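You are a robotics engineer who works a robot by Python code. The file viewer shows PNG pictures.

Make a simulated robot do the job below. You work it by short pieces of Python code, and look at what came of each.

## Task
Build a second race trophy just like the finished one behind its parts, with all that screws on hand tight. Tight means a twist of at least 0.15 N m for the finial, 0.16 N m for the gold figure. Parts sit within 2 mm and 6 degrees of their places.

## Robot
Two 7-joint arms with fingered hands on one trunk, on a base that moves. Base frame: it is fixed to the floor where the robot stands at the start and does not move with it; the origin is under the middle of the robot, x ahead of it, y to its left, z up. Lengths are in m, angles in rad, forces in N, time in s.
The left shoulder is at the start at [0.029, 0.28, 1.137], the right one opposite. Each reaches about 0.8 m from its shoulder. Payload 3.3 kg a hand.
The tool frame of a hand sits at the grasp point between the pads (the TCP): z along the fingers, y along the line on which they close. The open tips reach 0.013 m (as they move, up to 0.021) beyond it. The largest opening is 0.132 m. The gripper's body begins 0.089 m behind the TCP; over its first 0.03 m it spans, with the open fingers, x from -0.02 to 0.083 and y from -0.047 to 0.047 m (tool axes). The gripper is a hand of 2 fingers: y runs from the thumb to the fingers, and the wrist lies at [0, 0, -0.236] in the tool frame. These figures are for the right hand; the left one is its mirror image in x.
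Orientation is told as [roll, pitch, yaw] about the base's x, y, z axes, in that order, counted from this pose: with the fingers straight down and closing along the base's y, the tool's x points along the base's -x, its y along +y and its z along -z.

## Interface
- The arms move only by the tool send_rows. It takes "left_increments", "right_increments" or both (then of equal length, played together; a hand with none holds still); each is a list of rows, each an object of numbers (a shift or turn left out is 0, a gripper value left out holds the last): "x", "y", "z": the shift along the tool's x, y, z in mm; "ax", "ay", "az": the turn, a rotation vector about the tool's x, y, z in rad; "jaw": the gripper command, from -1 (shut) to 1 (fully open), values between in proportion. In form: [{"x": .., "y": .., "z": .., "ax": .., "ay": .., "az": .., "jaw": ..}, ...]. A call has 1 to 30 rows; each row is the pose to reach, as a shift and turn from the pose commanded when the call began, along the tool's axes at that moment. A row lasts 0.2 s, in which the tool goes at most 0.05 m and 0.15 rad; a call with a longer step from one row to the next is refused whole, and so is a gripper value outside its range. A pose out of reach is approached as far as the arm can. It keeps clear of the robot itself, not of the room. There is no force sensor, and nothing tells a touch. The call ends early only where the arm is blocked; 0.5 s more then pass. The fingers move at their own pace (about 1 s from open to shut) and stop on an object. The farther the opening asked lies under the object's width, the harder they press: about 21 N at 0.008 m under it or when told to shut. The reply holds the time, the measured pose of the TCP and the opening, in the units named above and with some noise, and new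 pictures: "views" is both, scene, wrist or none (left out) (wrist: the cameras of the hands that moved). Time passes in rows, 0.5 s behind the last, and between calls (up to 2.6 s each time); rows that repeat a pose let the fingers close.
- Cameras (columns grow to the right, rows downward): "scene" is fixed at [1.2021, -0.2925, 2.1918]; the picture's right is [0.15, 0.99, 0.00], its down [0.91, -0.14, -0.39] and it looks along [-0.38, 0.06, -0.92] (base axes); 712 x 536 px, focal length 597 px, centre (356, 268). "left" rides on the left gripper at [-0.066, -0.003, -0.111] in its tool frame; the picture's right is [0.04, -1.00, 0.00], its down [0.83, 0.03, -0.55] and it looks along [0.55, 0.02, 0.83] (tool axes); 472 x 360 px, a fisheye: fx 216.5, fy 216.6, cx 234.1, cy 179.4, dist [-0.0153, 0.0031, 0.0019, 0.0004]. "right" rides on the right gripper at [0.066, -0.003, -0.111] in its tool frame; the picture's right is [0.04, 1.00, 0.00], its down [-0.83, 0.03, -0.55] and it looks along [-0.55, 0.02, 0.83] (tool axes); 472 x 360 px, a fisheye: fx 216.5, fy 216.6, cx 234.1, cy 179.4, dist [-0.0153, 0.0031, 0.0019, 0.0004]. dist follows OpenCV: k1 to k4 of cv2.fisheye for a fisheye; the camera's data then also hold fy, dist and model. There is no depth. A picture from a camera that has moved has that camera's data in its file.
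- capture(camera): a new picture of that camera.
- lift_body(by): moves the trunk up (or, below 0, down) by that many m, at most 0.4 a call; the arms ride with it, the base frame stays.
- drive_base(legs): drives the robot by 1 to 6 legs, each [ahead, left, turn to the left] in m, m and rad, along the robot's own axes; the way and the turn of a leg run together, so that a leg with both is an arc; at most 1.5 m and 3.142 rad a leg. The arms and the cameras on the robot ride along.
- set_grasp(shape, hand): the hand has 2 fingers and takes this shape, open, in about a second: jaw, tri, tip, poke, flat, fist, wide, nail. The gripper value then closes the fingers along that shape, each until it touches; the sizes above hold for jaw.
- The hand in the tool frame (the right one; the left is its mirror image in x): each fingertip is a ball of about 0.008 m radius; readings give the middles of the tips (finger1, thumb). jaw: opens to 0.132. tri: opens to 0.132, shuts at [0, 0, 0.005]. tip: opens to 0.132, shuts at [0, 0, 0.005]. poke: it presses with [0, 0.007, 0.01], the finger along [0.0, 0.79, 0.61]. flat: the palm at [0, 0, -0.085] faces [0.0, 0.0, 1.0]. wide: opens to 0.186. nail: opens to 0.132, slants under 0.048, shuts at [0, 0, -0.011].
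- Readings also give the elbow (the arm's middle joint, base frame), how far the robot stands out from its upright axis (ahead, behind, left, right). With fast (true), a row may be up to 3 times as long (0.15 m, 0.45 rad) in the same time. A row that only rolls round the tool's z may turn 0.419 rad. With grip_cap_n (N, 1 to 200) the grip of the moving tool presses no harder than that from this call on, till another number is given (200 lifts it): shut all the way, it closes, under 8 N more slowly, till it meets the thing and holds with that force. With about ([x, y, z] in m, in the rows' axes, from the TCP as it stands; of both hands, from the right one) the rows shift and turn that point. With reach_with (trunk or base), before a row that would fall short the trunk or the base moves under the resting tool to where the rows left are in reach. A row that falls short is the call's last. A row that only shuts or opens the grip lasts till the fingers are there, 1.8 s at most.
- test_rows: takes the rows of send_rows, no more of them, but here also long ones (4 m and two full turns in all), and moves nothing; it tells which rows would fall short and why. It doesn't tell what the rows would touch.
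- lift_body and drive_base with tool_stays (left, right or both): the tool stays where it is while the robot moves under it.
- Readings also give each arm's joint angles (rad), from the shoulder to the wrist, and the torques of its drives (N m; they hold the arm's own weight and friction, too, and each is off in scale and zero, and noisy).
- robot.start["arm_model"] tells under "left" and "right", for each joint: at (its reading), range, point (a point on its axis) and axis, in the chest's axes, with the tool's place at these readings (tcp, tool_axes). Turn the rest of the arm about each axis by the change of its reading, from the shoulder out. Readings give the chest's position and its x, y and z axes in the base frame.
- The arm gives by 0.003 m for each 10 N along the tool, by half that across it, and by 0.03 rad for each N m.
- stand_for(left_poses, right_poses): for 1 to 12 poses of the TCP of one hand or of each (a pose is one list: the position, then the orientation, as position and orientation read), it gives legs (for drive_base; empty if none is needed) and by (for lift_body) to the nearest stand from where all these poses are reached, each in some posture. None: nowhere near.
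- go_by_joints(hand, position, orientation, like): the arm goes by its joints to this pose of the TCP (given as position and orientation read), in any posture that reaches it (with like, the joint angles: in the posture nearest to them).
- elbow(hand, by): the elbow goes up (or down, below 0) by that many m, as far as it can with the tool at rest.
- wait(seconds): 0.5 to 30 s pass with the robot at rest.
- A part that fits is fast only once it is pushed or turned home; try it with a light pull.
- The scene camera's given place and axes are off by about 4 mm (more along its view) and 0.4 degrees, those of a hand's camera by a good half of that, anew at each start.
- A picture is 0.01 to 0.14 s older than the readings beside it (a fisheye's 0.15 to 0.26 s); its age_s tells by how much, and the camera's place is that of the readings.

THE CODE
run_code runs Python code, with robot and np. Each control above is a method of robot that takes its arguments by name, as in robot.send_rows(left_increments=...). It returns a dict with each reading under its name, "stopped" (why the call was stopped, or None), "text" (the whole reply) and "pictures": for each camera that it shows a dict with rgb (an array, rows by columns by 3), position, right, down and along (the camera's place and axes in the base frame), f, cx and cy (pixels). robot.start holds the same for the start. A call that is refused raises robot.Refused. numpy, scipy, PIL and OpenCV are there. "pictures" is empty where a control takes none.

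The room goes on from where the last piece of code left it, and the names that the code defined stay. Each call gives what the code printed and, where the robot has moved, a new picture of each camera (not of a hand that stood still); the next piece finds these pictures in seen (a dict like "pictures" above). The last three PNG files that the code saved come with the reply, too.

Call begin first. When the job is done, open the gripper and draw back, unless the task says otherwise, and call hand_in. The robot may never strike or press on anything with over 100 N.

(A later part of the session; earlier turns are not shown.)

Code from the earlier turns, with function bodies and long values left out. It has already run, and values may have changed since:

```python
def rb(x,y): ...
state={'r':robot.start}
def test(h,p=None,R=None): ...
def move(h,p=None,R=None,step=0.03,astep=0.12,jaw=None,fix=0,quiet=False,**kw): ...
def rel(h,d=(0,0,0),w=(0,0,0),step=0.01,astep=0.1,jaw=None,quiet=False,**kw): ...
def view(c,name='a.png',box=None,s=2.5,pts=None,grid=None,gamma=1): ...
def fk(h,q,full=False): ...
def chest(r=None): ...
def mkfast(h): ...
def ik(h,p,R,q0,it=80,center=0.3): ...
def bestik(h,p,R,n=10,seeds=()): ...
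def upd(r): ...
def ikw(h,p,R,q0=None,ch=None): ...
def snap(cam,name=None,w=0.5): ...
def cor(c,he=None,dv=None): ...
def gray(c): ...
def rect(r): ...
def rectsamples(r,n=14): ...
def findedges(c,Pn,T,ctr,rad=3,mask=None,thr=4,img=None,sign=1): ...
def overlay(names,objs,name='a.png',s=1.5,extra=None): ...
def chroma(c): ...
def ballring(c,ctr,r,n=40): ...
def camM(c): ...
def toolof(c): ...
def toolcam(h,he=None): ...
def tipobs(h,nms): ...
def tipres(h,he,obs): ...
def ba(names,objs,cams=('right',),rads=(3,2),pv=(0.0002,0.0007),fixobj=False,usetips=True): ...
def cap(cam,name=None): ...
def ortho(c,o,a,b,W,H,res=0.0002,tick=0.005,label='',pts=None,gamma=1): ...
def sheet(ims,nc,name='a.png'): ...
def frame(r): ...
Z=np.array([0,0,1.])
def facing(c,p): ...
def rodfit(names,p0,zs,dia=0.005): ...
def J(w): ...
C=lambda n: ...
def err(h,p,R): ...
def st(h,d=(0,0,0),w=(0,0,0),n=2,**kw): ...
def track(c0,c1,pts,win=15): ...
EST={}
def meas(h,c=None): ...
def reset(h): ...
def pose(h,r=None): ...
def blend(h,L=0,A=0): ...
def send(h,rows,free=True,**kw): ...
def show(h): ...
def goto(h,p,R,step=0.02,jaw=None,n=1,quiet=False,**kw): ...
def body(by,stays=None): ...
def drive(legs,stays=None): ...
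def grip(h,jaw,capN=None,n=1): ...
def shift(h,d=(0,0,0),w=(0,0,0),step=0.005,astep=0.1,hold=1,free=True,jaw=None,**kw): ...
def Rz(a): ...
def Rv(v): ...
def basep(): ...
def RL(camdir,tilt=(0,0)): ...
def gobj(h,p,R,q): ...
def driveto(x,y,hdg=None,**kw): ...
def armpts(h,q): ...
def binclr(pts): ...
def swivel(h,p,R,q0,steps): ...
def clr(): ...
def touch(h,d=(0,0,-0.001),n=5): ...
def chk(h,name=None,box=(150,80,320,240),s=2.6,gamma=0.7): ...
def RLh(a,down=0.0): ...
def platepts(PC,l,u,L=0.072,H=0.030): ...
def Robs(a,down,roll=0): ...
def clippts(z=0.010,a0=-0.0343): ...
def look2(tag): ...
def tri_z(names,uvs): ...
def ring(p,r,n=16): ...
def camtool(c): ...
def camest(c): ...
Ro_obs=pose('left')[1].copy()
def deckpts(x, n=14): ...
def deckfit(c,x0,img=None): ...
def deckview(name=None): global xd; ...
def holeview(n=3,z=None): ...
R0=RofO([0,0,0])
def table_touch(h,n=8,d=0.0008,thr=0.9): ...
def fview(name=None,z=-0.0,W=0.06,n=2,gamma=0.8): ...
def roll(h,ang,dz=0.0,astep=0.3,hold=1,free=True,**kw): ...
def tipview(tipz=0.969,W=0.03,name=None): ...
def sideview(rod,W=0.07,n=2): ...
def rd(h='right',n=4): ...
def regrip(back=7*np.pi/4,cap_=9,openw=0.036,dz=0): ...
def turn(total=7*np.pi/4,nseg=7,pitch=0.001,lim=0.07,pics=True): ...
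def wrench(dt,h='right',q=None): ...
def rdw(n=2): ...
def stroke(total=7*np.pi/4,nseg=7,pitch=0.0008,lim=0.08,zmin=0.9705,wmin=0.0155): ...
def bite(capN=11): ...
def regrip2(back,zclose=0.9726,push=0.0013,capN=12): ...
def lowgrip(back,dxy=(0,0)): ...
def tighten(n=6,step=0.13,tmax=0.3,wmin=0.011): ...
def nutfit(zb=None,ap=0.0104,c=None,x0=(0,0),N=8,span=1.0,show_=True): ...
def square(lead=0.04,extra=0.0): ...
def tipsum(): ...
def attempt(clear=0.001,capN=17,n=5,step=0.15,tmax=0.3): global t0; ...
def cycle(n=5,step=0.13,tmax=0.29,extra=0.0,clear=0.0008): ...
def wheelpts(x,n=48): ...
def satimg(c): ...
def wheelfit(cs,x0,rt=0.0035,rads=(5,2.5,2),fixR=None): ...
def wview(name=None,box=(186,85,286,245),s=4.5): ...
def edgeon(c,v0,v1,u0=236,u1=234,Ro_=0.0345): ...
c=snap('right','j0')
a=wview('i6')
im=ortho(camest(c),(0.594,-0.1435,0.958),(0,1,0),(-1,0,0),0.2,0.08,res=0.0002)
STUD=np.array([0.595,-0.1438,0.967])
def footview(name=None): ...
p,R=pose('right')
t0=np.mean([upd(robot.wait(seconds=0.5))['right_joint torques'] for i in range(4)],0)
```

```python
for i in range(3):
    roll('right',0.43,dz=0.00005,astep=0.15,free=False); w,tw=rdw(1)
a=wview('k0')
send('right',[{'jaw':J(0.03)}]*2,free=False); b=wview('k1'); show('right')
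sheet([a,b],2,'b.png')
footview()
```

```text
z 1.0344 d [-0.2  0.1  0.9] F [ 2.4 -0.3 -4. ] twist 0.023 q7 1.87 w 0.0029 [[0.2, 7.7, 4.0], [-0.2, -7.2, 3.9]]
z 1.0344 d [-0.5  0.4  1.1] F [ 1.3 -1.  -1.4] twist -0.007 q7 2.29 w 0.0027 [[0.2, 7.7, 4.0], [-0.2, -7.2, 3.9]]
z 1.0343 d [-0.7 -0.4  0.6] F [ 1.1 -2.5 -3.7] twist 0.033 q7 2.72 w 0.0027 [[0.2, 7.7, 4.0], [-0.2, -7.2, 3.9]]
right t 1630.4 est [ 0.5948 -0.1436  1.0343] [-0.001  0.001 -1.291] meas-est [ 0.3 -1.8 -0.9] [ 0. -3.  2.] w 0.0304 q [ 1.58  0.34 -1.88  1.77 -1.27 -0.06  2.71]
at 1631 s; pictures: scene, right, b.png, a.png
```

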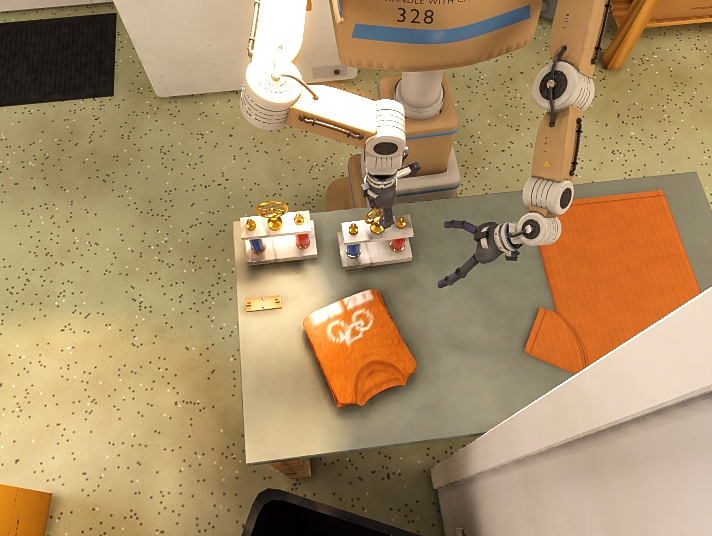

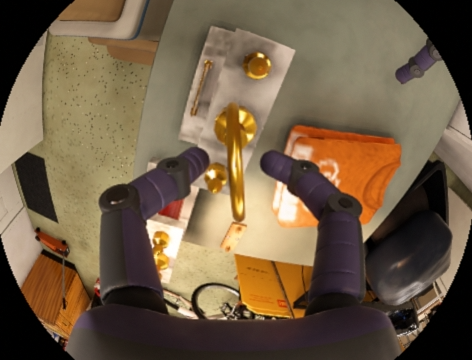

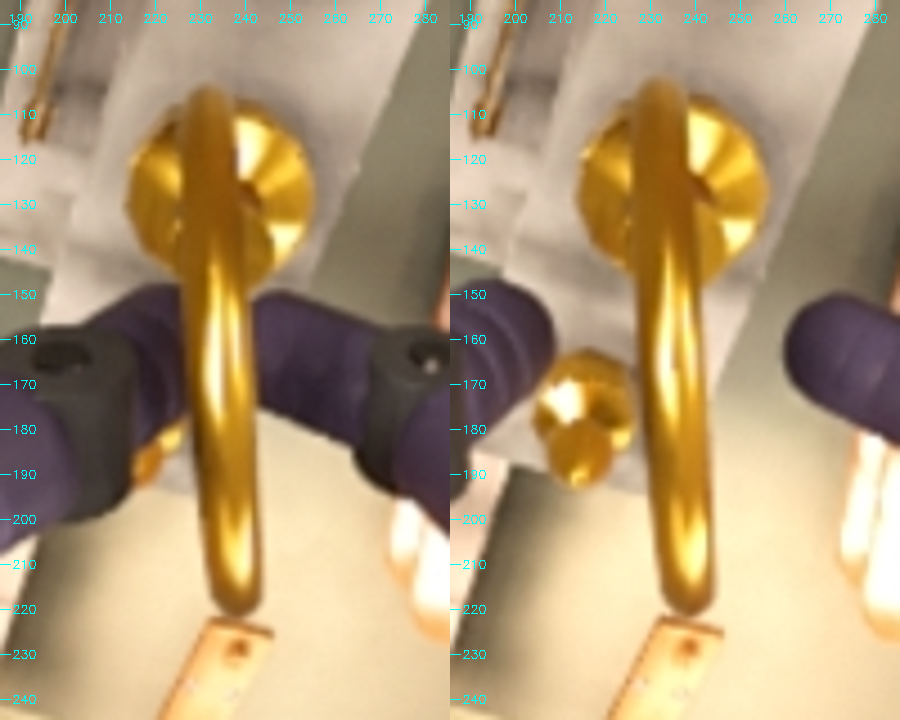

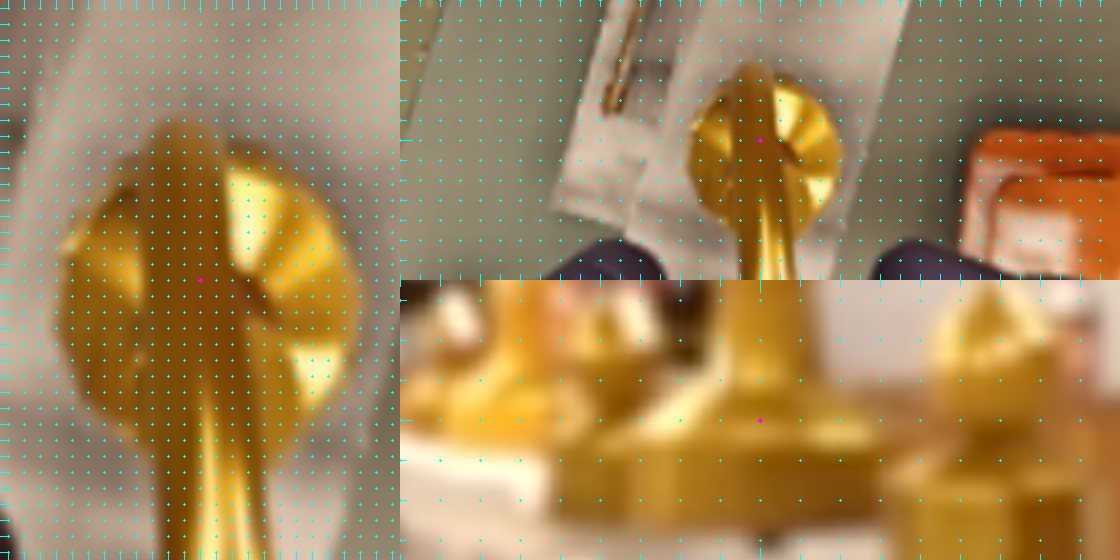

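```python
def q7(): return state['r']['right_joint angles'][6]
def sidefoot():
    cl=[camest(cap('left')) for i in range(2)]
    return ortho(cl,STUD+[0,0,0.0],facing(cl[0],STUD),Z,0.06,0.035,res=0.000125,gamma=0.8)
s0=sidefoot()
shift('right',(0.0005,0.0005,0),free=False)
send('right',[{'jaw':J(0.09)}]*3,free=False)
roll('right',0.3-q7(),astep=0.3,free=False)
send('right',[{'jaw':J(0.042)}]*3,free=False)
t0=np.mean([upd(robot.wait(seconds=0.5))['right_joint torques'] for i in range(3)],0); t0[6]=-0.083
ims=[wview(box=(156,85,316,245),s=2.2)]
for i in range(3):
    roll('right',0.3,astep=0.1,free=False); rdw(1); ims.append(wview(box=(156,85,316,245),s=2.2))
sheet(ims,4,'a.png')
```

```text
z 1.0343 d [-0.1  0.1  0.7] F [-0.1 -0.1  0. ] twist 0.003 q7 0.68 w 0.0399 [[-0.8, 28.8, 5.4], [0.2, -29.1, 4.5]]
z 1.0343 d [-0.3  0.3 -0.7] F [-0.4  0.3  2. ] twist 0.013 q7 0.96 w 0.0427 [[-0.8, 28.8, 5.4], [0.0, -29.6, 4.1]]
z 1.0343 d [-1.  -0.4  0.1] F [-0.6  0.6  0.5] twist 0.033 q7 1.26 w 0.039 [[0.0, 25.6, 4.6], [-0.4, -26.4, 4.3]]
at 1646 s; pictures: scene, right, a.png
```

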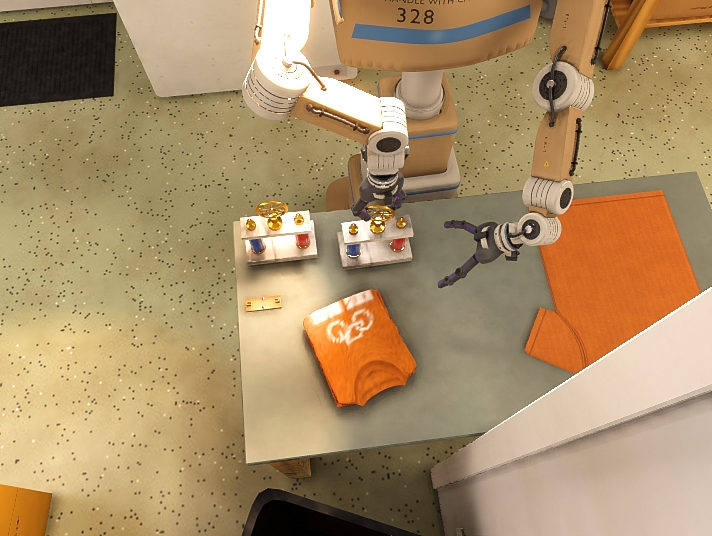

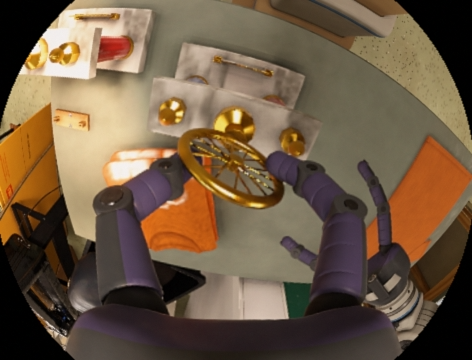

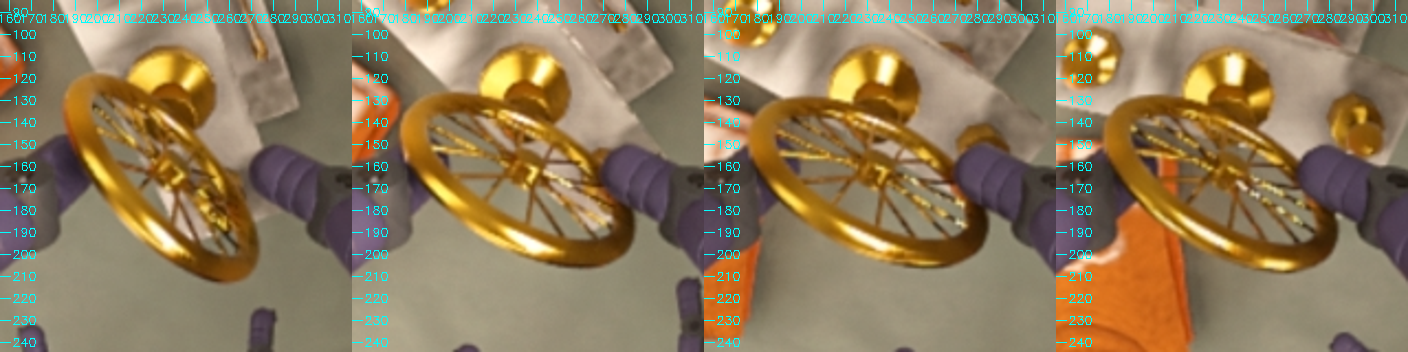

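```python
def fstroke(qend=2.65,seg=0.55,lim=0.06):
    while q7()<qend-0.1:
        r=roll('right',min(seg,qend-q7()),astep=0.15,free=False); tr=r['right_joint torques'][6]-t0[6]; w,tw=rdw(1)
        if (tr+tw)/2>lim or r.get('stopped') or np.linalg.norm(w[:3])>7: print('stop',tr,tw); return False
    return True
def fback(back=np.pi,ow=0.044):
    roll('right',-0.25,astep=0.15,free=False)
    send('right',[{'jaw':J(0.09)}]*3,free=False)
    roll('right',-back,astep=0.35,free=False)
    send('right',[{'jaw':J(ow)}]*3,free=False)
ss=[s0]; ws=[]
ok=fstroke(); ss.append(sidefoot()); ws.append(wview(box=(156,85,316,245),s=2.2))
for k in range(2):
    if not ok: break
    fback(); ok=fstroke(); ss.append(sidefoot()); ws.append(wview(box=(156,85,316,245),s=2.2))
sheet(ss,2,'b.png'); sheet(ws,3,'a.png')
```

```text
z 1.0343 d [-0.9 -0.1 -0.6] F [-1.5  0.4  1.5] twist 0.023 q7 1.78 w 0.041 [[-0.5, 29.7, 4.1], [-0.3, -29.9, 5.4]]
z 1.0343 d [-0.   0.3 -1.1] F [-1.5  1.4  1.2] twist 0.023 q7 2.31 w 0.0427 [[-0.5, 29.7, 4.1], [-0.5, -30.3, 4.6]]
z 1.0343 d [ 0.4  0.1 -0.7] F [-1.5  1.2  1.7] twist 0.013 q7 2.64 w 0.0422 [[-0.5, 29.7, 4.1], [-0.5, -30.3, 4.6]]
z 1.0343 d [-0.3 -1.  -0.4] F [-0.4  0.  -0.1] twist 0.003 q7 -0.12 w 0.0445 [[-0.2, 30.1, 5.3], [0.6, -30.0, 5.0]]
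z 1.0343 d [-0.7 -0.3  0. ] F [-0.8  0.8  0.8] twist 0.033 q7 0.41 w 0.043 [[-0.2, 30.1, 5.3], [0.0, -30.8, 4.3]]
z 1.0343 d [-0.9 -0.5 -1.1] F [-1.8  0.5  1.2] twist -0.007 q7 0.93 w 0.0446 [[-0.2, 30.1, 5.3], [0.0, -30.8, 4.3]]
z 1.0343 d [-0.  -0.8 -0.1] F [-1.6  0.1  1.5] twist -0.017 q7 1.46 w 0.0427 [[0.1, 29.9, 5.7], [0.1, -29.9, 4.5]]
z 1.0343 d [ 0.8 -0.1 -0.1] F [-1.2  0.2  1.8] twist 0.013 q7 2.01 w 0.0441 [[0.5, 30.4, 5.3], [0.1, -29.9, 4.5]]
z 1.0343 d [ 0.7  0.2 -0.9] F [-1.1  1.   2.4] twist 0.003 q7 2.54 w 0.0442 [[0.5, 30.4, 5.3], [0.2, -30.8, 5.6]]
z 1.0343 d [ 0.1 -0.3 -0.5] F [-1.5  1.5  2.3] twist 0.013 q7 2.66 w 0.044 [[0.5, 30.4, 5.3], [0.1, -30.5, 5.3]]
z 1.0343 d [ 0.7 -0.9 -0.5] F [0.1 0.2 0.5] twist -0.007 q7 -0.11 w 0.0441 [[-0.2, 29.9, 4.3], [0.6, -28.9, 4.6]]
z 1.0343 d [ 0.   0.3 -0.3] F [-0.1  1.3  1.9] twist 0.003 q7 0.41 w 0.0436 [[-0.2, 29.9, 4.3], [0.1, -31.5, 5.5]]
z 1.0343 d [-0.6  0.2 -1. ] F [-0.8  0.7  1.7] twist -0.017 q7 0.94 w 0.0444 [[-0.3, 30.1, 5.3], [0.1, -31.5, 5.5]]
z 1.0343 d [-0.1  0.5 -0.4] F [-2.3  0.6  1.8] twist 0.013 q7 1.48 w 0.0432 [[-0.3, 30.1, 5.3], [0.3, -29.5, 5.0]]
z 1.0343 d [-0.7  0.4 -0. ] F [-1.6  1.   0.8] twist 0.013 q7 2.03 w 0.0434 [[-0.3, 30.1, 5.3], [0.4, -31.4, 4.8]]
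z 1.0343 d [-0.1 -0.9  0.4] F [-1.1  0.2  2.5] twist 0.013 q7 2.57 w 0.0437 [[-0.3, 30.1, 5.3], [0.5, -30.3, 4.9]]
at 1688 s; pictures: scene, right, b.png, a.png
```

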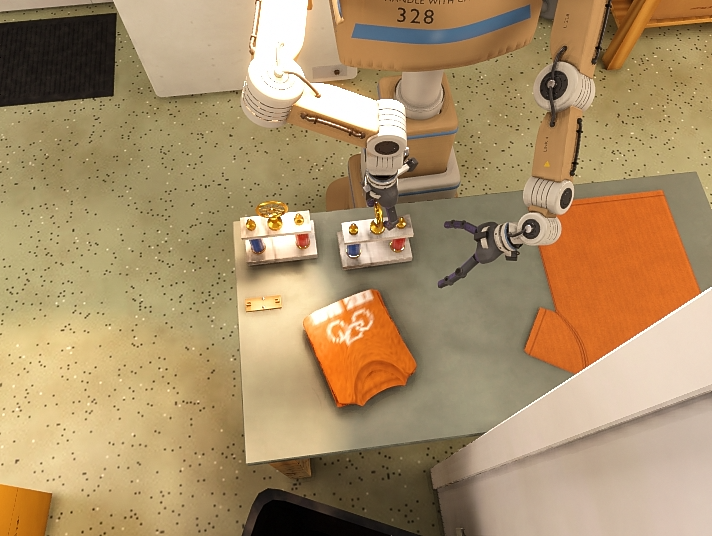

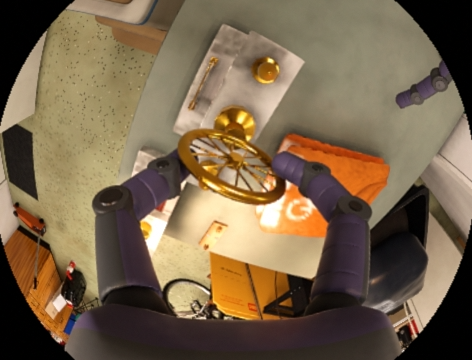

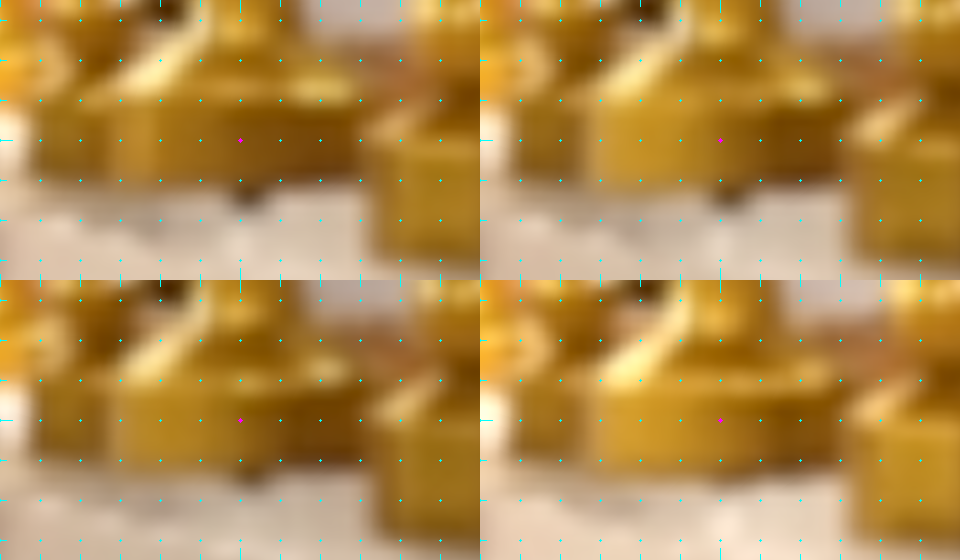

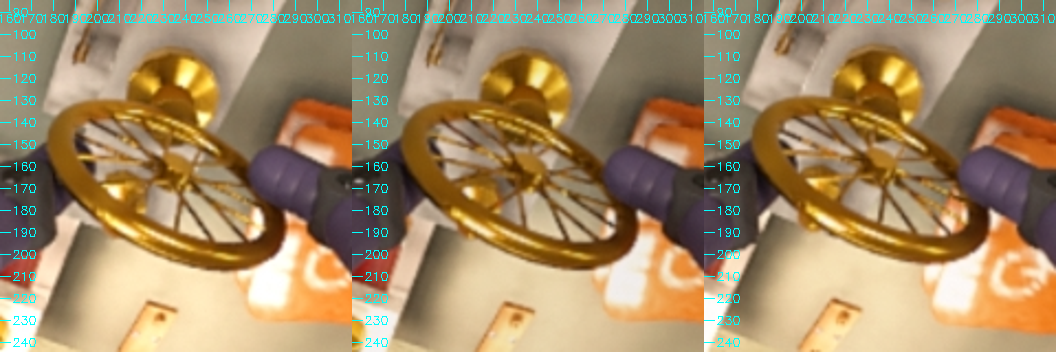

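```python
import inspect
fback(); ok=fstroke(); print(ok)
a=sidefoot(); b=wview(box=(156,85,316,245),s=2.2)
print(type(a),type(b))
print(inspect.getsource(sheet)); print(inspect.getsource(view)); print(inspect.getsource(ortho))
```

```text
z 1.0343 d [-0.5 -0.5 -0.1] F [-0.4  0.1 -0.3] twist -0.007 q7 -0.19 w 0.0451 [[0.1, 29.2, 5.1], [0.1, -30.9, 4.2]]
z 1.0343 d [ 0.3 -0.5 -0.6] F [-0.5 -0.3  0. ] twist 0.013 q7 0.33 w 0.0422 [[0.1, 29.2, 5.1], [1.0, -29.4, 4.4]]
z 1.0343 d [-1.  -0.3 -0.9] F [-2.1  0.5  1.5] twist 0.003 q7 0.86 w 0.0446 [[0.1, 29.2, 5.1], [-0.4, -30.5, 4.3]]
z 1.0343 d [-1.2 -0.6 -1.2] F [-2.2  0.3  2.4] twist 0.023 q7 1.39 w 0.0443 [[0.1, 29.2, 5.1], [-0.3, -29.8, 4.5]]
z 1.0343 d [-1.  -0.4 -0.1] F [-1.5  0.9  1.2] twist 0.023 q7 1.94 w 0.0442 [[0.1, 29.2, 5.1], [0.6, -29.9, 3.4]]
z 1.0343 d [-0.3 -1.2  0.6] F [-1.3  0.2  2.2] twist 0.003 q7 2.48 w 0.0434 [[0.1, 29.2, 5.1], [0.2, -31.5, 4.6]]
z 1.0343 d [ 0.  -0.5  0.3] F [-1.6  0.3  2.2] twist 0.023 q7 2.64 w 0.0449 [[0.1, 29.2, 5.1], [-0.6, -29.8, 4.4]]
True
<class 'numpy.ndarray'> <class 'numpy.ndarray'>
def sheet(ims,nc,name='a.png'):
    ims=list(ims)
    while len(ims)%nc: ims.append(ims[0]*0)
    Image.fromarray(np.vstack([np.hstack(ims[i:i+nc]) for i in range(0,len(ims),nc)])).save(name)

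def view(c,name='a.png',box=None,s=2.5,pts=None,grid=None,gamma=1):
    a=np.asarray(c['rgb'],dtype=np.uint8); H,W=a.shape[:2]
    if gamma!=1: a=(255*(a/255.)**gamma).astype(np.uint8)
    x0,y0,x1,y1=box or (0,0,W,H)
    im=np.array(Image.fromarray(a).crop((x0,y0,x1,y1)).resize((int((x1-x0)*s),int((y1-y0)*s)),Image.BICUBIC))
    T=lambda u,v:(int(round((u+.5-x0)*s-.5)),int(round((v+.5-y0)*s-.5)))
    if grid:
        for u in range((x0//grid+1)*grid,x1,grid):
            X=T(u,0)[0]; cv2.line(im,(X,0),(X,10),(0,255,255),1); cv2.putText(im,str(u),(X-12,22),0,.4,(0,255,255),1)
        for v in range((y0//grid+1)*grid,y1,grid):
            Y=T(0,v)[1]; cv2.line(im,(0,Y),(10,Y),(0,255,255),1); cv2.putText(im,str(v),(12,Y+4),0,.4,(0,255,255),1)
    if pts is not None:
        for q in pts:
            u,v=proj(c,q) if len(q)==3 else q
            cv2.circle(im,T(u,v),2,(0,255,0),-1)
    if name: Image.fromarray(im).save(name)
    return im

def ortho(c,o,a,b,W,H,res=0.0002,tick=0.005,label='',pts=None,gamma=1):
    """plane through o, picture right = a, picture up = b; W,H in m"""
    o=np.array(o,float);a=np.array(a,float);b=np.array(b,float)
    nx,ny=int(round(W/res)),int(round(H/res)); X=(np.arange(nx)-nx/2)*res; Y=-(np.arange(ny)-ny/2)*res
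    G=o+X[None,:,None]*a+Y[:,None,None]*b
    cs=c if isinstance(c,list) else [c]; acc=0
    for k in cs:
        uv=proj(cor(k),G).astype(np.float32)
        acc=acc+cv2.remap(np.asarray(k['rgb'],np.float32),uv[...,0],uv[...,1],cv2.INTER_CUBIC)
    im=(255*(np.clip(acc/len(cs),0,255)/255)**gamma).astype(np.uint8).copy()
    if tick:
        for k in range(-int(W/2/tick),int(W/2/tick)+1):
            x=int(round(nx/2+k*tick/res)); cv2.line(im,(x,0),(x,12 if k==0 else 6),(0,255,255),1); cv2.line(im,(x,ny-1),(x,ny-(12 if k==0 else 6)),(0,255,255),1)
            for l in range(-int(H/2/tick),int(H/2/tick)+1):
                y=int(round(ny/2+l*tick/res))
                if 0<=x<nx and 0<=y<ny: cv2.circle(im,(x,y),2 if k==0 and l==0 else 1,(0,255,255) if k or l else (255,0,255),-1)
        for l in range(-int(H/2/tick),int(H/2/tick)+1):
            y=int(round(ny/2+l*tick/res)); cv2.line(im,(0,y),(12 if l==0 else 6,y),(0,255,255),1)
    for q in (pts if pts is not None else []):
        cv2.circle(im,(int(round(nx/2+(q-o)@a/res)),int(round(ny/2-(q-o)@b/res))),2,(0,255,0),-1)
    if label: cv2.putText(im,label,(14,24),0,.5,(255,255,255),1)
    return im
at 1708 s; pictures: scene, right
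```

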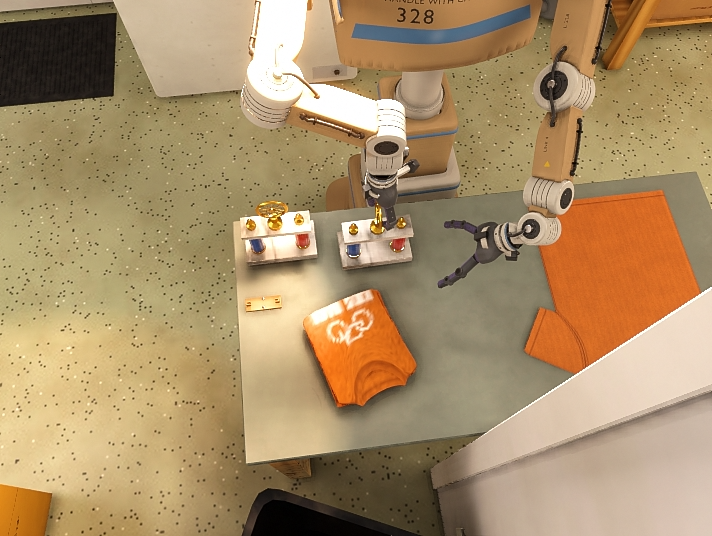

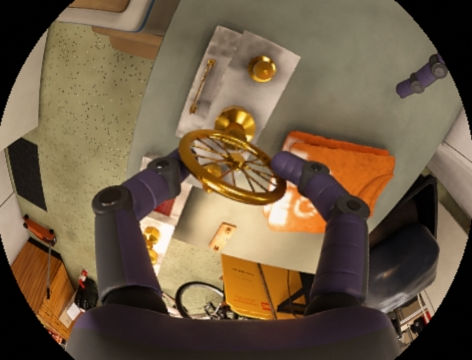

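```python
FS=[a]; WS=[b]
fback(); ok=fstroke(); print(ok)
FS.append(sidefoot()); WS.append(wview(box=(156,85,316,245),s=2.2))
sheet(FS,2,'a.png'); sheet(WS,2,'b.png')
```

```text
z 1.0343 d [-1.3  0.7 -1. ] F [-0.3  1.1  0.1] twist 0.013 q7 -0.12 w 0.0441 [[0.0, 30.3, 5.0], [-0.5, -31.2, 5.3]]
z 1.0343 d [-1.2  0.3 -0.5] F [-0.7  0.1  0.2] twist 0.033 q7 0.41 w 0.044 [[0.0, 30.3, 5.0], [0.0, -31.3, 5.5]]
z 1.0343 d [-1.3  0.  -0.4] F [-1.1  0.8  1.2] twist 0.033 q7 0.93 w 0.0432 [[0.0, 30.3, 5.0], [0.0, -31.3, 5.5]]
z 1.0343 d [-0.1 -1.5 -0. ] F [-0.8  0.2  1.9] twist -0.007 q7 1.46 w 0.0432 [[0.0, 29.9, 5.9], [-0.6, -30.9, 5.2]]
z 1.0343 d [-0.2 -0.4 -0.5] F [-1.4  1.2  2.2] twist 0.033 q7 2.00 w 0.0441 [[0.0, 29.9, 5.9], [-0.2, -30.7, 4.4]]
z 1.0343 d [ 0.3 -0.7 -0.8] F [-0.4  1.5  1.4] twist 0.003 q7 2.56 w 0.0445 [[0.0, 29.3, 5.1], [0.5, -29.9, 5.0]]
True
at 1727 s; pictures: scene, right, a.png, b.png
```

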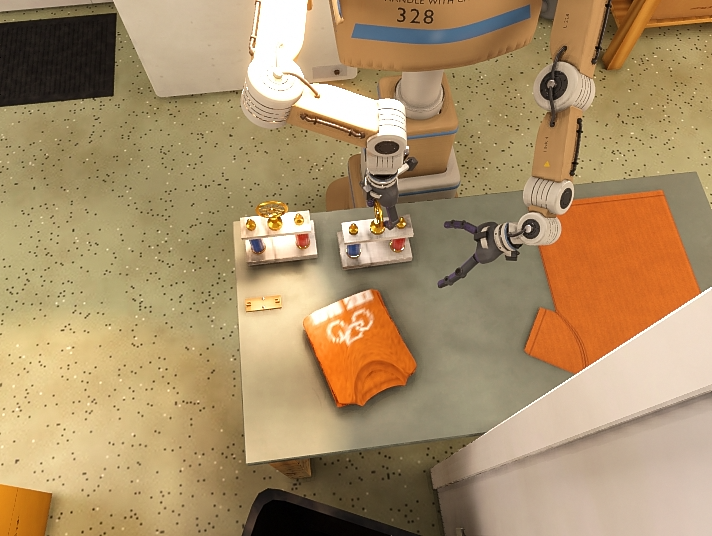

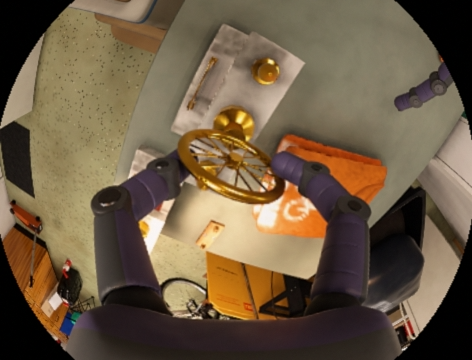

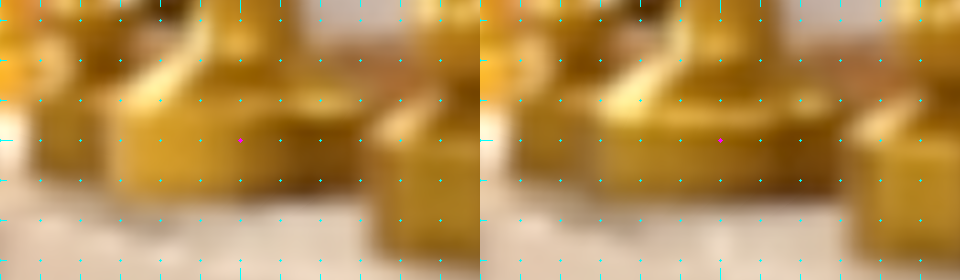

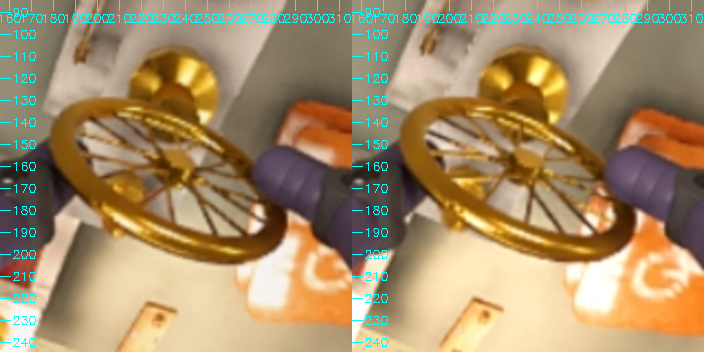

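```python
fback(); ok=fstroke(seg=0.45); print(ok)
FS.append(sidefoot()); WS.append(wview(box=(156,85,316,245),s=2.2))
sheet(FS,2,'a.png'); sheet(WS,3,'b.png')
```

```text
z 1.0343 d [-1.1 -0.1 -0.1] F [-0.6  0.6  0.3] twist -0.037 q7 -0.30 w 0.0447 [[0.0, 29.7, 5.1], [0.5, -31.8, 5.0]]
z 1.0343 d [-0.5 -1.2 -1. ] F [-0.6 -0.4  0.1] twist 0.023 q7 0.13 w 0.0443 [[0.0, 29.7, 5.1], [0.5, -31.8, 5.0]]
z 1.0343 d [ 0.7 -0.4  0. ] F [-0.1  0.1  0.5] twist 0.003 q7 0.55 w 0.0443 [[0.0, 29.7, 5.1], [0.5, -31.8, 5.0]]
z 1.0343 d [ 0.3 -0.3  0.2] F [-0.9  0.9 -0.1] twist 0.013 q7 0.99 w 0.0437 [[0.0, 29.7, 5.1], [0.2, -30.4, 5.2]]
z 1.0343 d [-0.  -0.6  0. ] F [-1.5  0.4  1.2] twist 0.003 q7 1.42 w 0.0436 [[0.0, 29.7, 5.1], [0.1, -29.0, 4.8]]
z 1.0343 d [-0.9  0.1 -0.4] F [-1.9  0.8  1.2] twist 0.013 q7 1.87 w 0.0435 [[0.0, 29.7, 5.1], [0.2, -31.3, 4.6]]
z 1.0343 d [ 0.5 -0.2  0.2] F [-1.2  1.3  1.3] twist 0.023 q7 2.32 w 0.044 [[0.0, 29.7, 5.1], [-0.8, -32.0, 4.7]]
z 1.0343 d [-0.8 -0.   0.1] F [-1.6  1.7  1.8] twist 0.013 q7 2.64 w 0.0425 [[0.0, 29.7, 5.1], [-0.2, -29.2, 5.1]]
True
at 1747 s; pictures: scene, right, a.png, b.png
```

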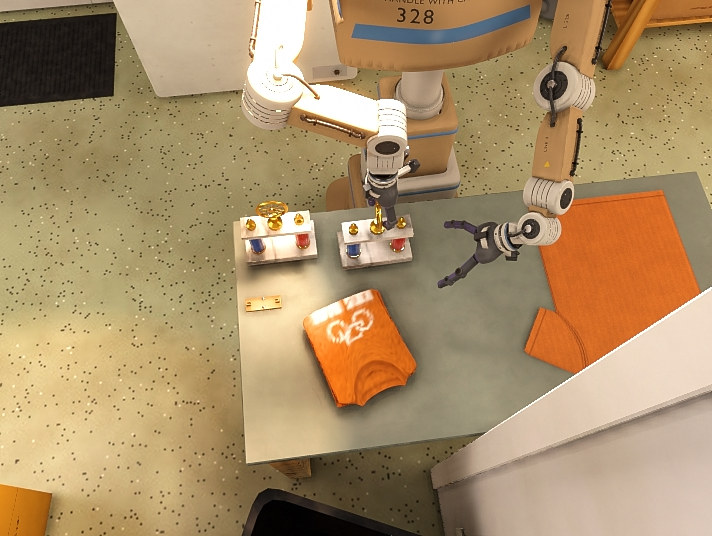

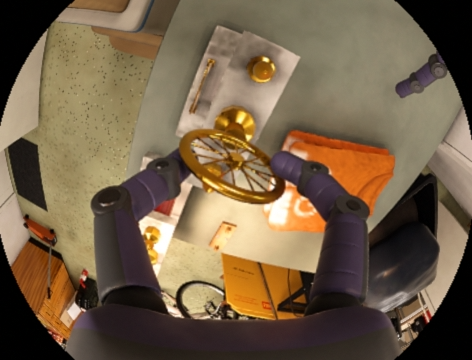

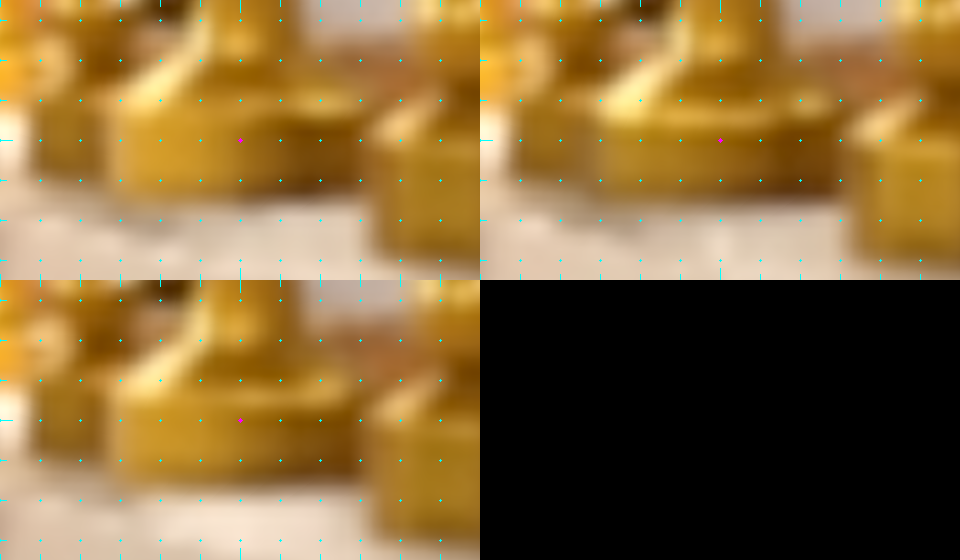

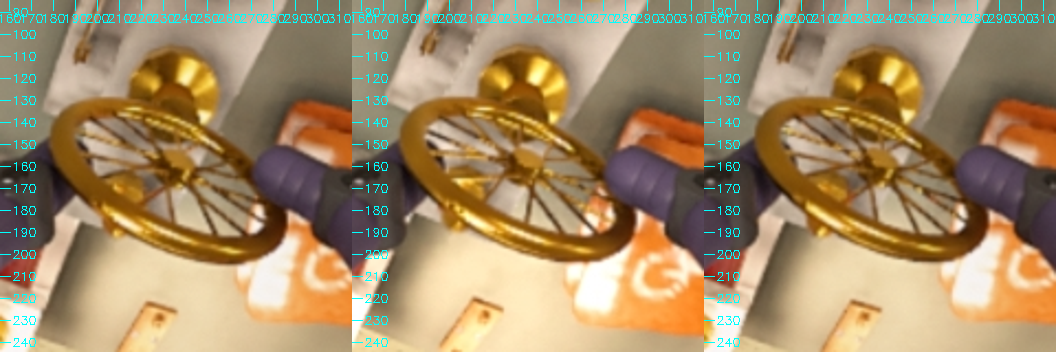

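```python
fback(); ok=fstroke(seg=0.35); print(ok)
FS.append(sidefoot()); WS.append(wview(box=(156,85,316,245),s=2.2))
sheet(FS,2,'a.png'); sheet(WS[-3:],3,'b.png')
```

```text
z 1.0343 d [-0.2 -0.7 -1.2] F [-0.8 -0.1 -0.5] twist 0.033 q7 -0.32 w 0.0443 [[-0.1, 29.3, 5.0], [0.5, -31.0, 4.3]]
z 1.0343 d [-0.2 -0.4 -0.1] F [0.2 0.8 0.4] twist 0.023 q7 0.01 w 0.0437 [[-0.1, 29.3, 5.0], [0.1, -29.3, 5.9]]
z 1.0343 d [-0.2  0.7 -0.2] F [0.4 1.2 0.9] twist 0.003 q7 0.34 w 0.0432 [[-0.1, 29.3, 5.0], [0.1, -29.3, 5.9]]
z 1.0343 d [-0.6  0.1  0.4] F [-0.7  0.3  1. ] twist 0.013 q7 0.68 w 0.0443 [[-0.1, 29.3, 5.0], [0.0, -31.3, 4.7]]
z 1.0343 d [-0.3 -0.6  0.7] F [-0.9  0.4  1.5] twist -0.007 q7 1.02 w 0.0444 [[0.0, 30.4, 4.3], [0.0, -30.4, 3.7]]
z 1.0343 d [-0.6 -0.7  0.2] F [-1.1 -0.   1.6] twist -0.017 q7 1.35 w 0.0444 [[0.0, 30.4, 4.3], [-0.1, -30.9, 5.5]]
z 1.0343 d [ 0.   0.1 -0.5] F [-0.8  0.9  1.9] twist 0.013 q7 1.69 w 0.0444 [[0.0, 30.4, 4.3], [-0.1, -30.9, 5.5]]
z 1.0343 d [ 0.6 -1.2 -0.1] F [-1.   0.2  2.6] twist 0.013 q7 2.05 w 0.0445 [[0.0, 30.4, 4.3], [-0.1, -30.9, 5.5]]
z 1.0343 d [-0.2  0.1 -1.6] F [-0.6  0.7  2. ] twist -0.017 q7 2.40 w 0.044 [[0.0, 30.4, 4.3], [-0.1, -30.9, 5.5]]
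z 1.0343 d [ 0.5 -0.4 -0.7] F [-0.6  0.9  1.7] twist 0.023 q7 2.64 w 0.0438 [[0.0, 30.4, 4.3], [0.0, -29.8, 5.6]]
True
at 1770 s; pictures: scene, a.png, b.png
```

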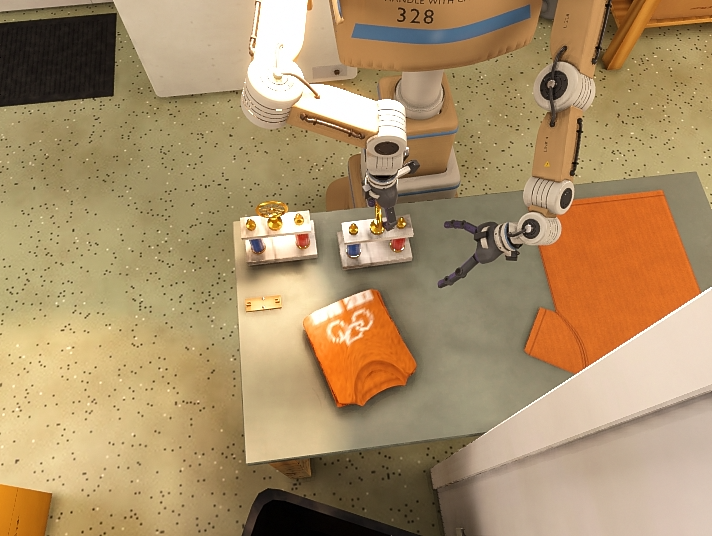

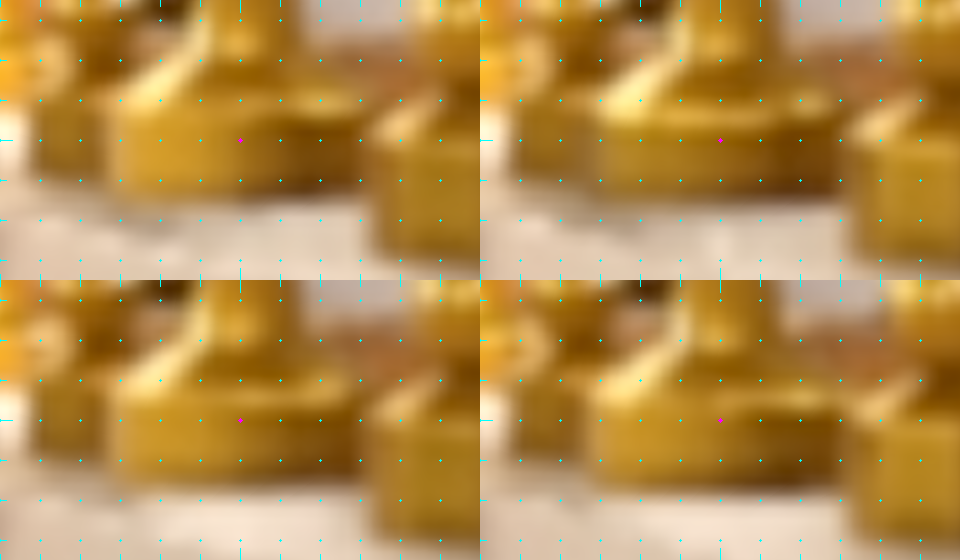

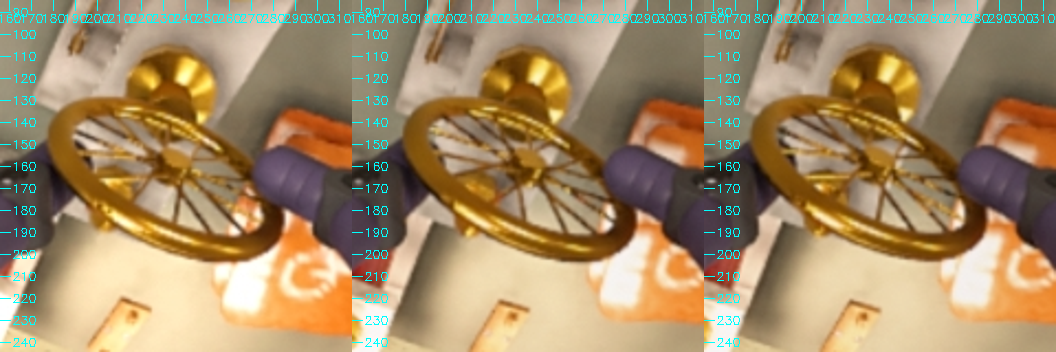

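```python
def fback2(back=np.pi,ow=0.044,dz=0.0):
    roll('right',-0.25,astep=0.15,free=False)
    send('right',[{'jaw':J(0.09)}]*3,free=False)
    roll('right',-back,dz=dz,astep=0.35,free=False)
    send('right',[{'jaw':J(ow)}]*3,free=False)
fback2(dz=0.0015); ok=fstroke(seg=0.3); print(ok)
FS.append(sidefoot()); WS.append(wview(box=(156,85,316,245),s=2.2))
sheet(FS[-4:],2,'a.png'); sheet(WS[-3:],3,'b.png')
```

```text
z 1.0328 d [ 0.1 -0.1 -0.1] F [ 0.1 -0.4 -0.2] twist 0.023 q7 -0.35 w 0.0428 [[-0.2, 30.6, 6.2], [0.0, -30.2, 4.9]]
z 1.0328 d [-0.9 -0.2 -0.4] F [-0.3 -0.  -0. ] twist 0.013 q7 -0.07 w 0.0426 [[0.4, 28.7, 5.7], [-0.2, -30.1, 3.5]]
z 1.0328 d [ 0.2 -0.7 -0.1] F [-0.1  0.2  0.8] twist 0.003 q7 0.21 w 0.0423 [[0.0, 30.1, 4.9], [0.3, -30.0, 5.4]]
z 1.0328 d [-0.5 -0.6 -0.6] F [-0.6 -0.3  1.1] twist 0.023 q7 0.50 w 0.0433 [[-0.6, 29.1, 6.2], [0.4, -31.2, 5.2]]
z 1.0328 d [ 0.  -1.1 -1.2] F [-0.9 -0.1  0.8] twist 0.023 q7 0.79 w 0.0447 [[0.0, 29.9, 4.5], [0.1, -29.6, 3.8]]
z 1.0328 d [-0.7 -1.3 -0.4] F [-1.8  0.5  0.2] twist 0.013 q7 1.07 w 0.0434 [[0.3, 30.0, 6.0], [0.2, -30.9, 5.6]]
z 1.0328 d [-0.3 -0.6 -0.7] F [-1.8  0.4  1.6] twist 0.003 q7 1.36 w 0.044 [[0.0, 30.6, 5.0], [-0.4, -29.7, 4.7]]
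z 1.0328 d [-0.2  0.2 -0.5] F [-1.6  0.6  0.8] twist 0.043 q7 1.66 w 0.0448 [[0.0, 30.6, 5.0], [-0.5, -30.5, 4.9]]
z 1.0328 d [ 1.4  0.1 -0.8] F [-0.8 -0.1  1.6] twist 0.003 q7 1.93 w 0.0445 [[0.0, 30.6, 5.0], [0.1, -29.4, 4.7]]
z 1.0328 d [ 0.6 -0.1  0.5] F [-0.7 -0.4  2.2] twist 0.063 q7 2.25 w 0.0444 [[0.0, 30.6, 5.0], [0.1, -29.4, 4.7]]
stop 0.113 0.063
False
at 1791 s; pictures: scene, right, a.png, b.png
```

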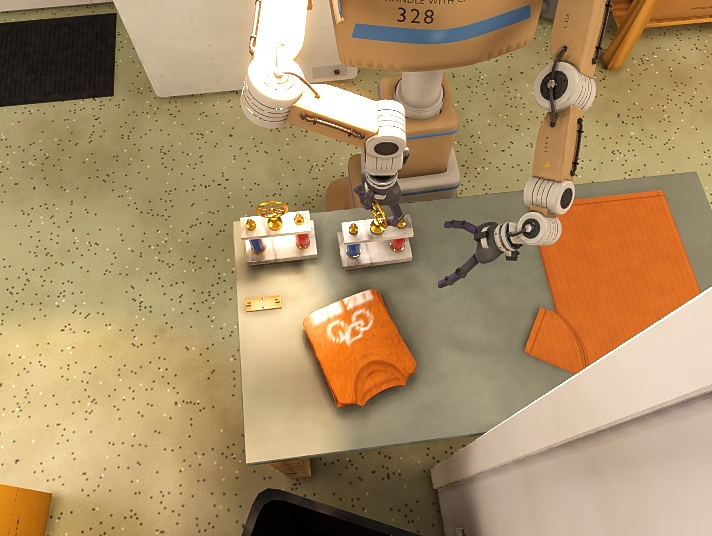

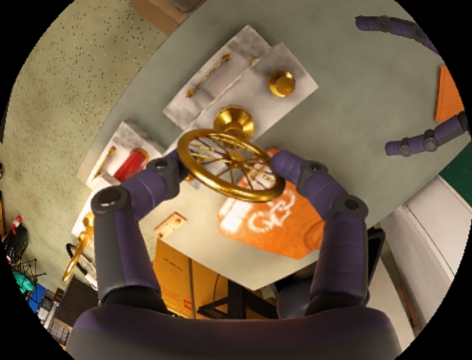

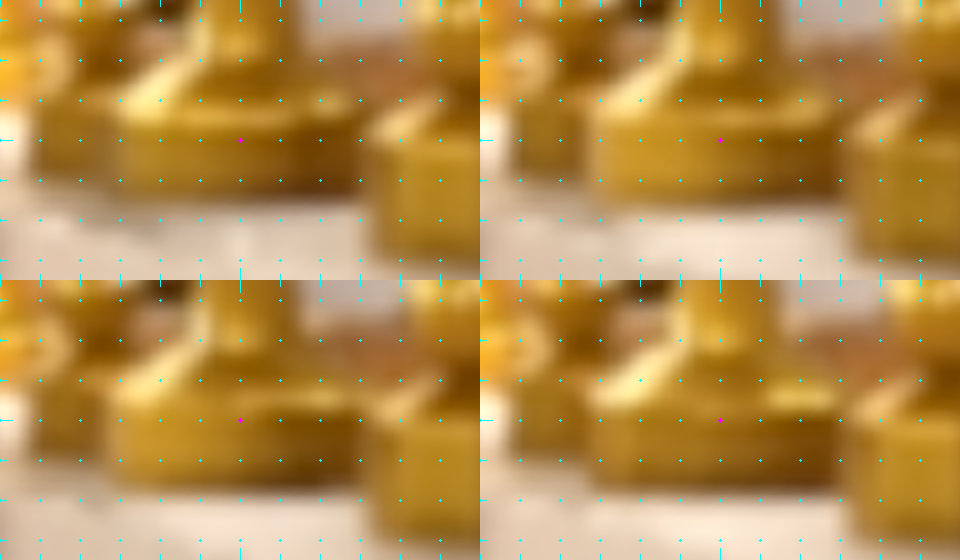

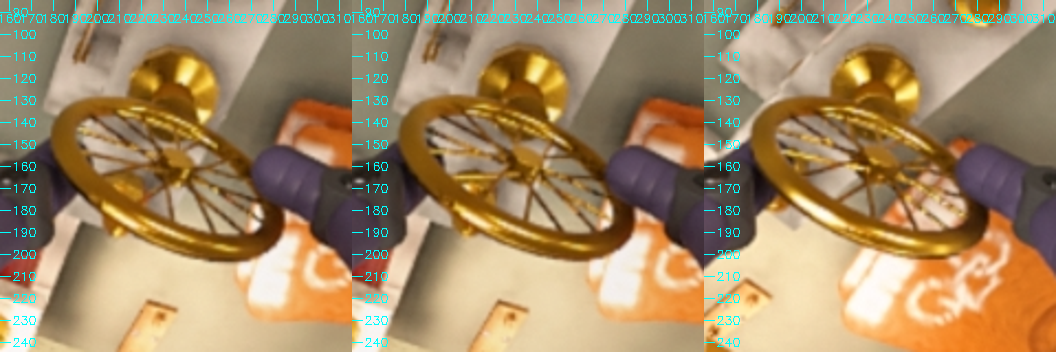

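```python
Rr=EST['right'][1]; yv=Rr[:,1]; print('tool y heading',np.arctan2(yv[1],yv[0]), 'pos',EST['right'][0])
rdw(3)
cr=camest(cap('right')); cl=camest(cap('left'))
view(cl,'a.png',None,2)
```

```text
tool y heading 0.7444985152570472 pos [ 0.5953 -0.1431  1.0328]
z 1.0328 d [-0.6 -0.8  0.3] F [-0.6 -0.3  1.8] twist 0.073 q7 2.25 w 0.0446 [[-0.8, 30.1, 4.5], [-0.2, -31.1, 5.3]]
at 1793 s; pictures: scene, a.png
```

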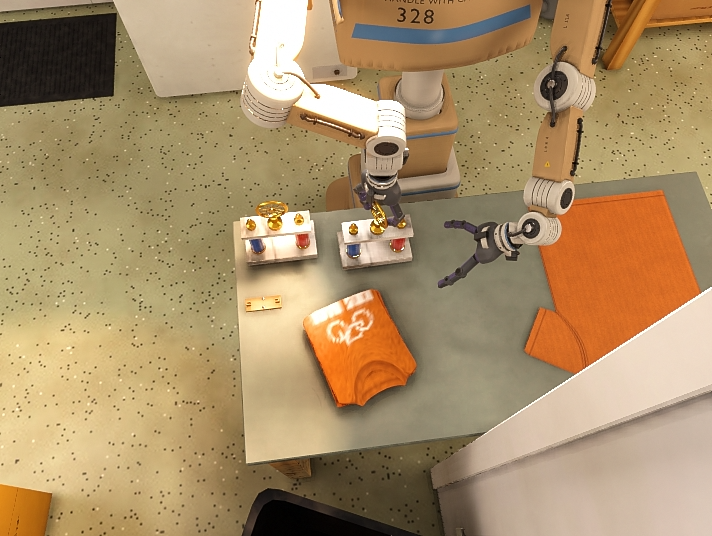

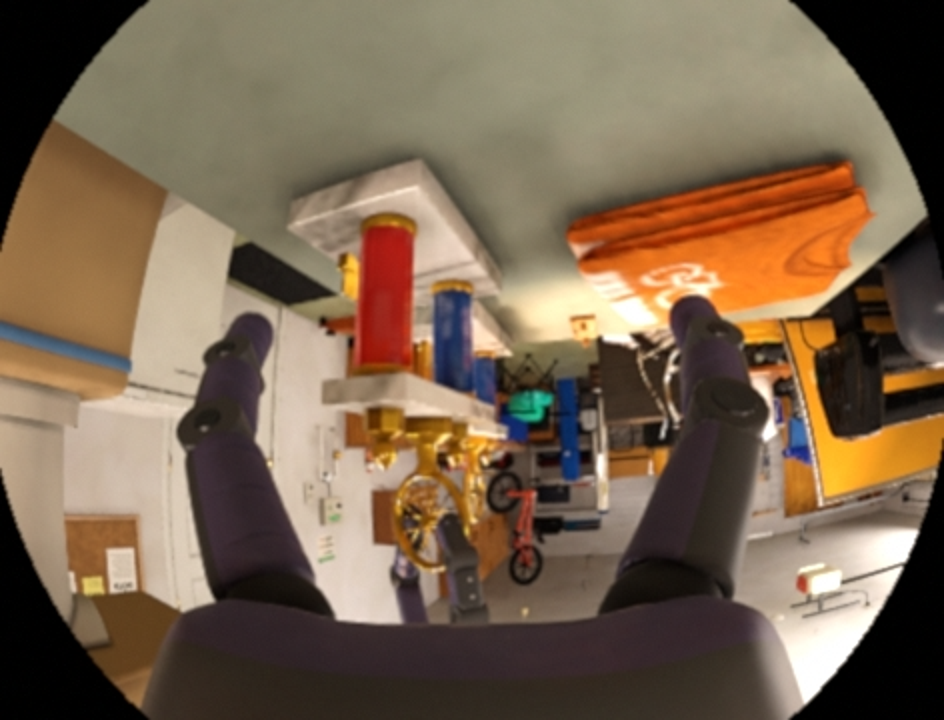

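```python
xw=wheelfit([cr],[0.595,-0.1438,1.026,0.38,0.0307],fixR=0.0307)
xw2=wheelfit([cr,cl],xw,fixR=0.0307)
view(cor(cr),'a.png',(156,85,316,245),4,pts=list(wheelpts(xw)[0]))
Rs=Rz(0.005)@RL((0,1),(0,0.7))
q=state['r']['left_joint angles']; print(np.round(q,2), state['r']['chest position'])
for p,R in [((0.62,0.06,0.97),Ro_obs),((0.58,0.10,0.98),Rs),((0.58,0,0.90),Rs),((0.58,-0.045,0.85),Rs),((0.581,-0.073,0.838),Rs)]:
    q,e,m,el=ikw('left',p,R,q); print(p,np.round(q,2),np.round(e,4),np.round(m,2),np.round(el,3))
print(np.round(Ro_obs,2)); print(np.round(Rs,2))
```

```text
wheel [ 0.5939 -0.1423  1.029   0.3927  0.0307] [30] 0.29
wheel [ 0.5942 -0.1437  1.0267  0.3856  0.0307] [26, 22] 0.25
[ 1.1  -0.2  -2.44  0.2  -0.02  1.08 -0.4 ] [0.2405, 0.0207, 1.4075]
(0.62, 0.06, 0.97) [ 2.97  2.57  1.82  0.03 -1.47  0.35 -3.  ] 1.0318 0.0 [0.218 0.438 1.151]
(0.58, 0.1, 0.98) [ 2.97  2.57  1.99  0.03 -1.47 -0.01 -3.  ] 1.0417 0.0 [0.222 0.439 1.151]
(0.58, 0, 0.9) [ 2.97  2.57  1.98  0.03 -1.47 -0.02 -3.  ] 1.1015 0.0 [0.222 0.439 1.151]
(0.58, -0.045, 0.85) [ 2.97  2.57  1.98  0.03 -1.47 -0.03 -3.  ] 1.1345 0.0 [0.222 0.439 1.151]
(0.581, -0.073, 0.838) [ 2.97  2.57  1.98  0.03 -1.47 -0.03 -3.  ] 1.1565 0.0 [0.222 0.439 1.151]
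[[-0.   -1.   -0.  ]
 [-0.73  0.   -0.68]
 [ 0.68 -0.   -0.73]]
[[ 0.   -1.    0.  ]
 [-0.76 -0.   -0.64]
 [ 0.64 -0.   -0.76]]
at 1793 s; pictures: a.png
```

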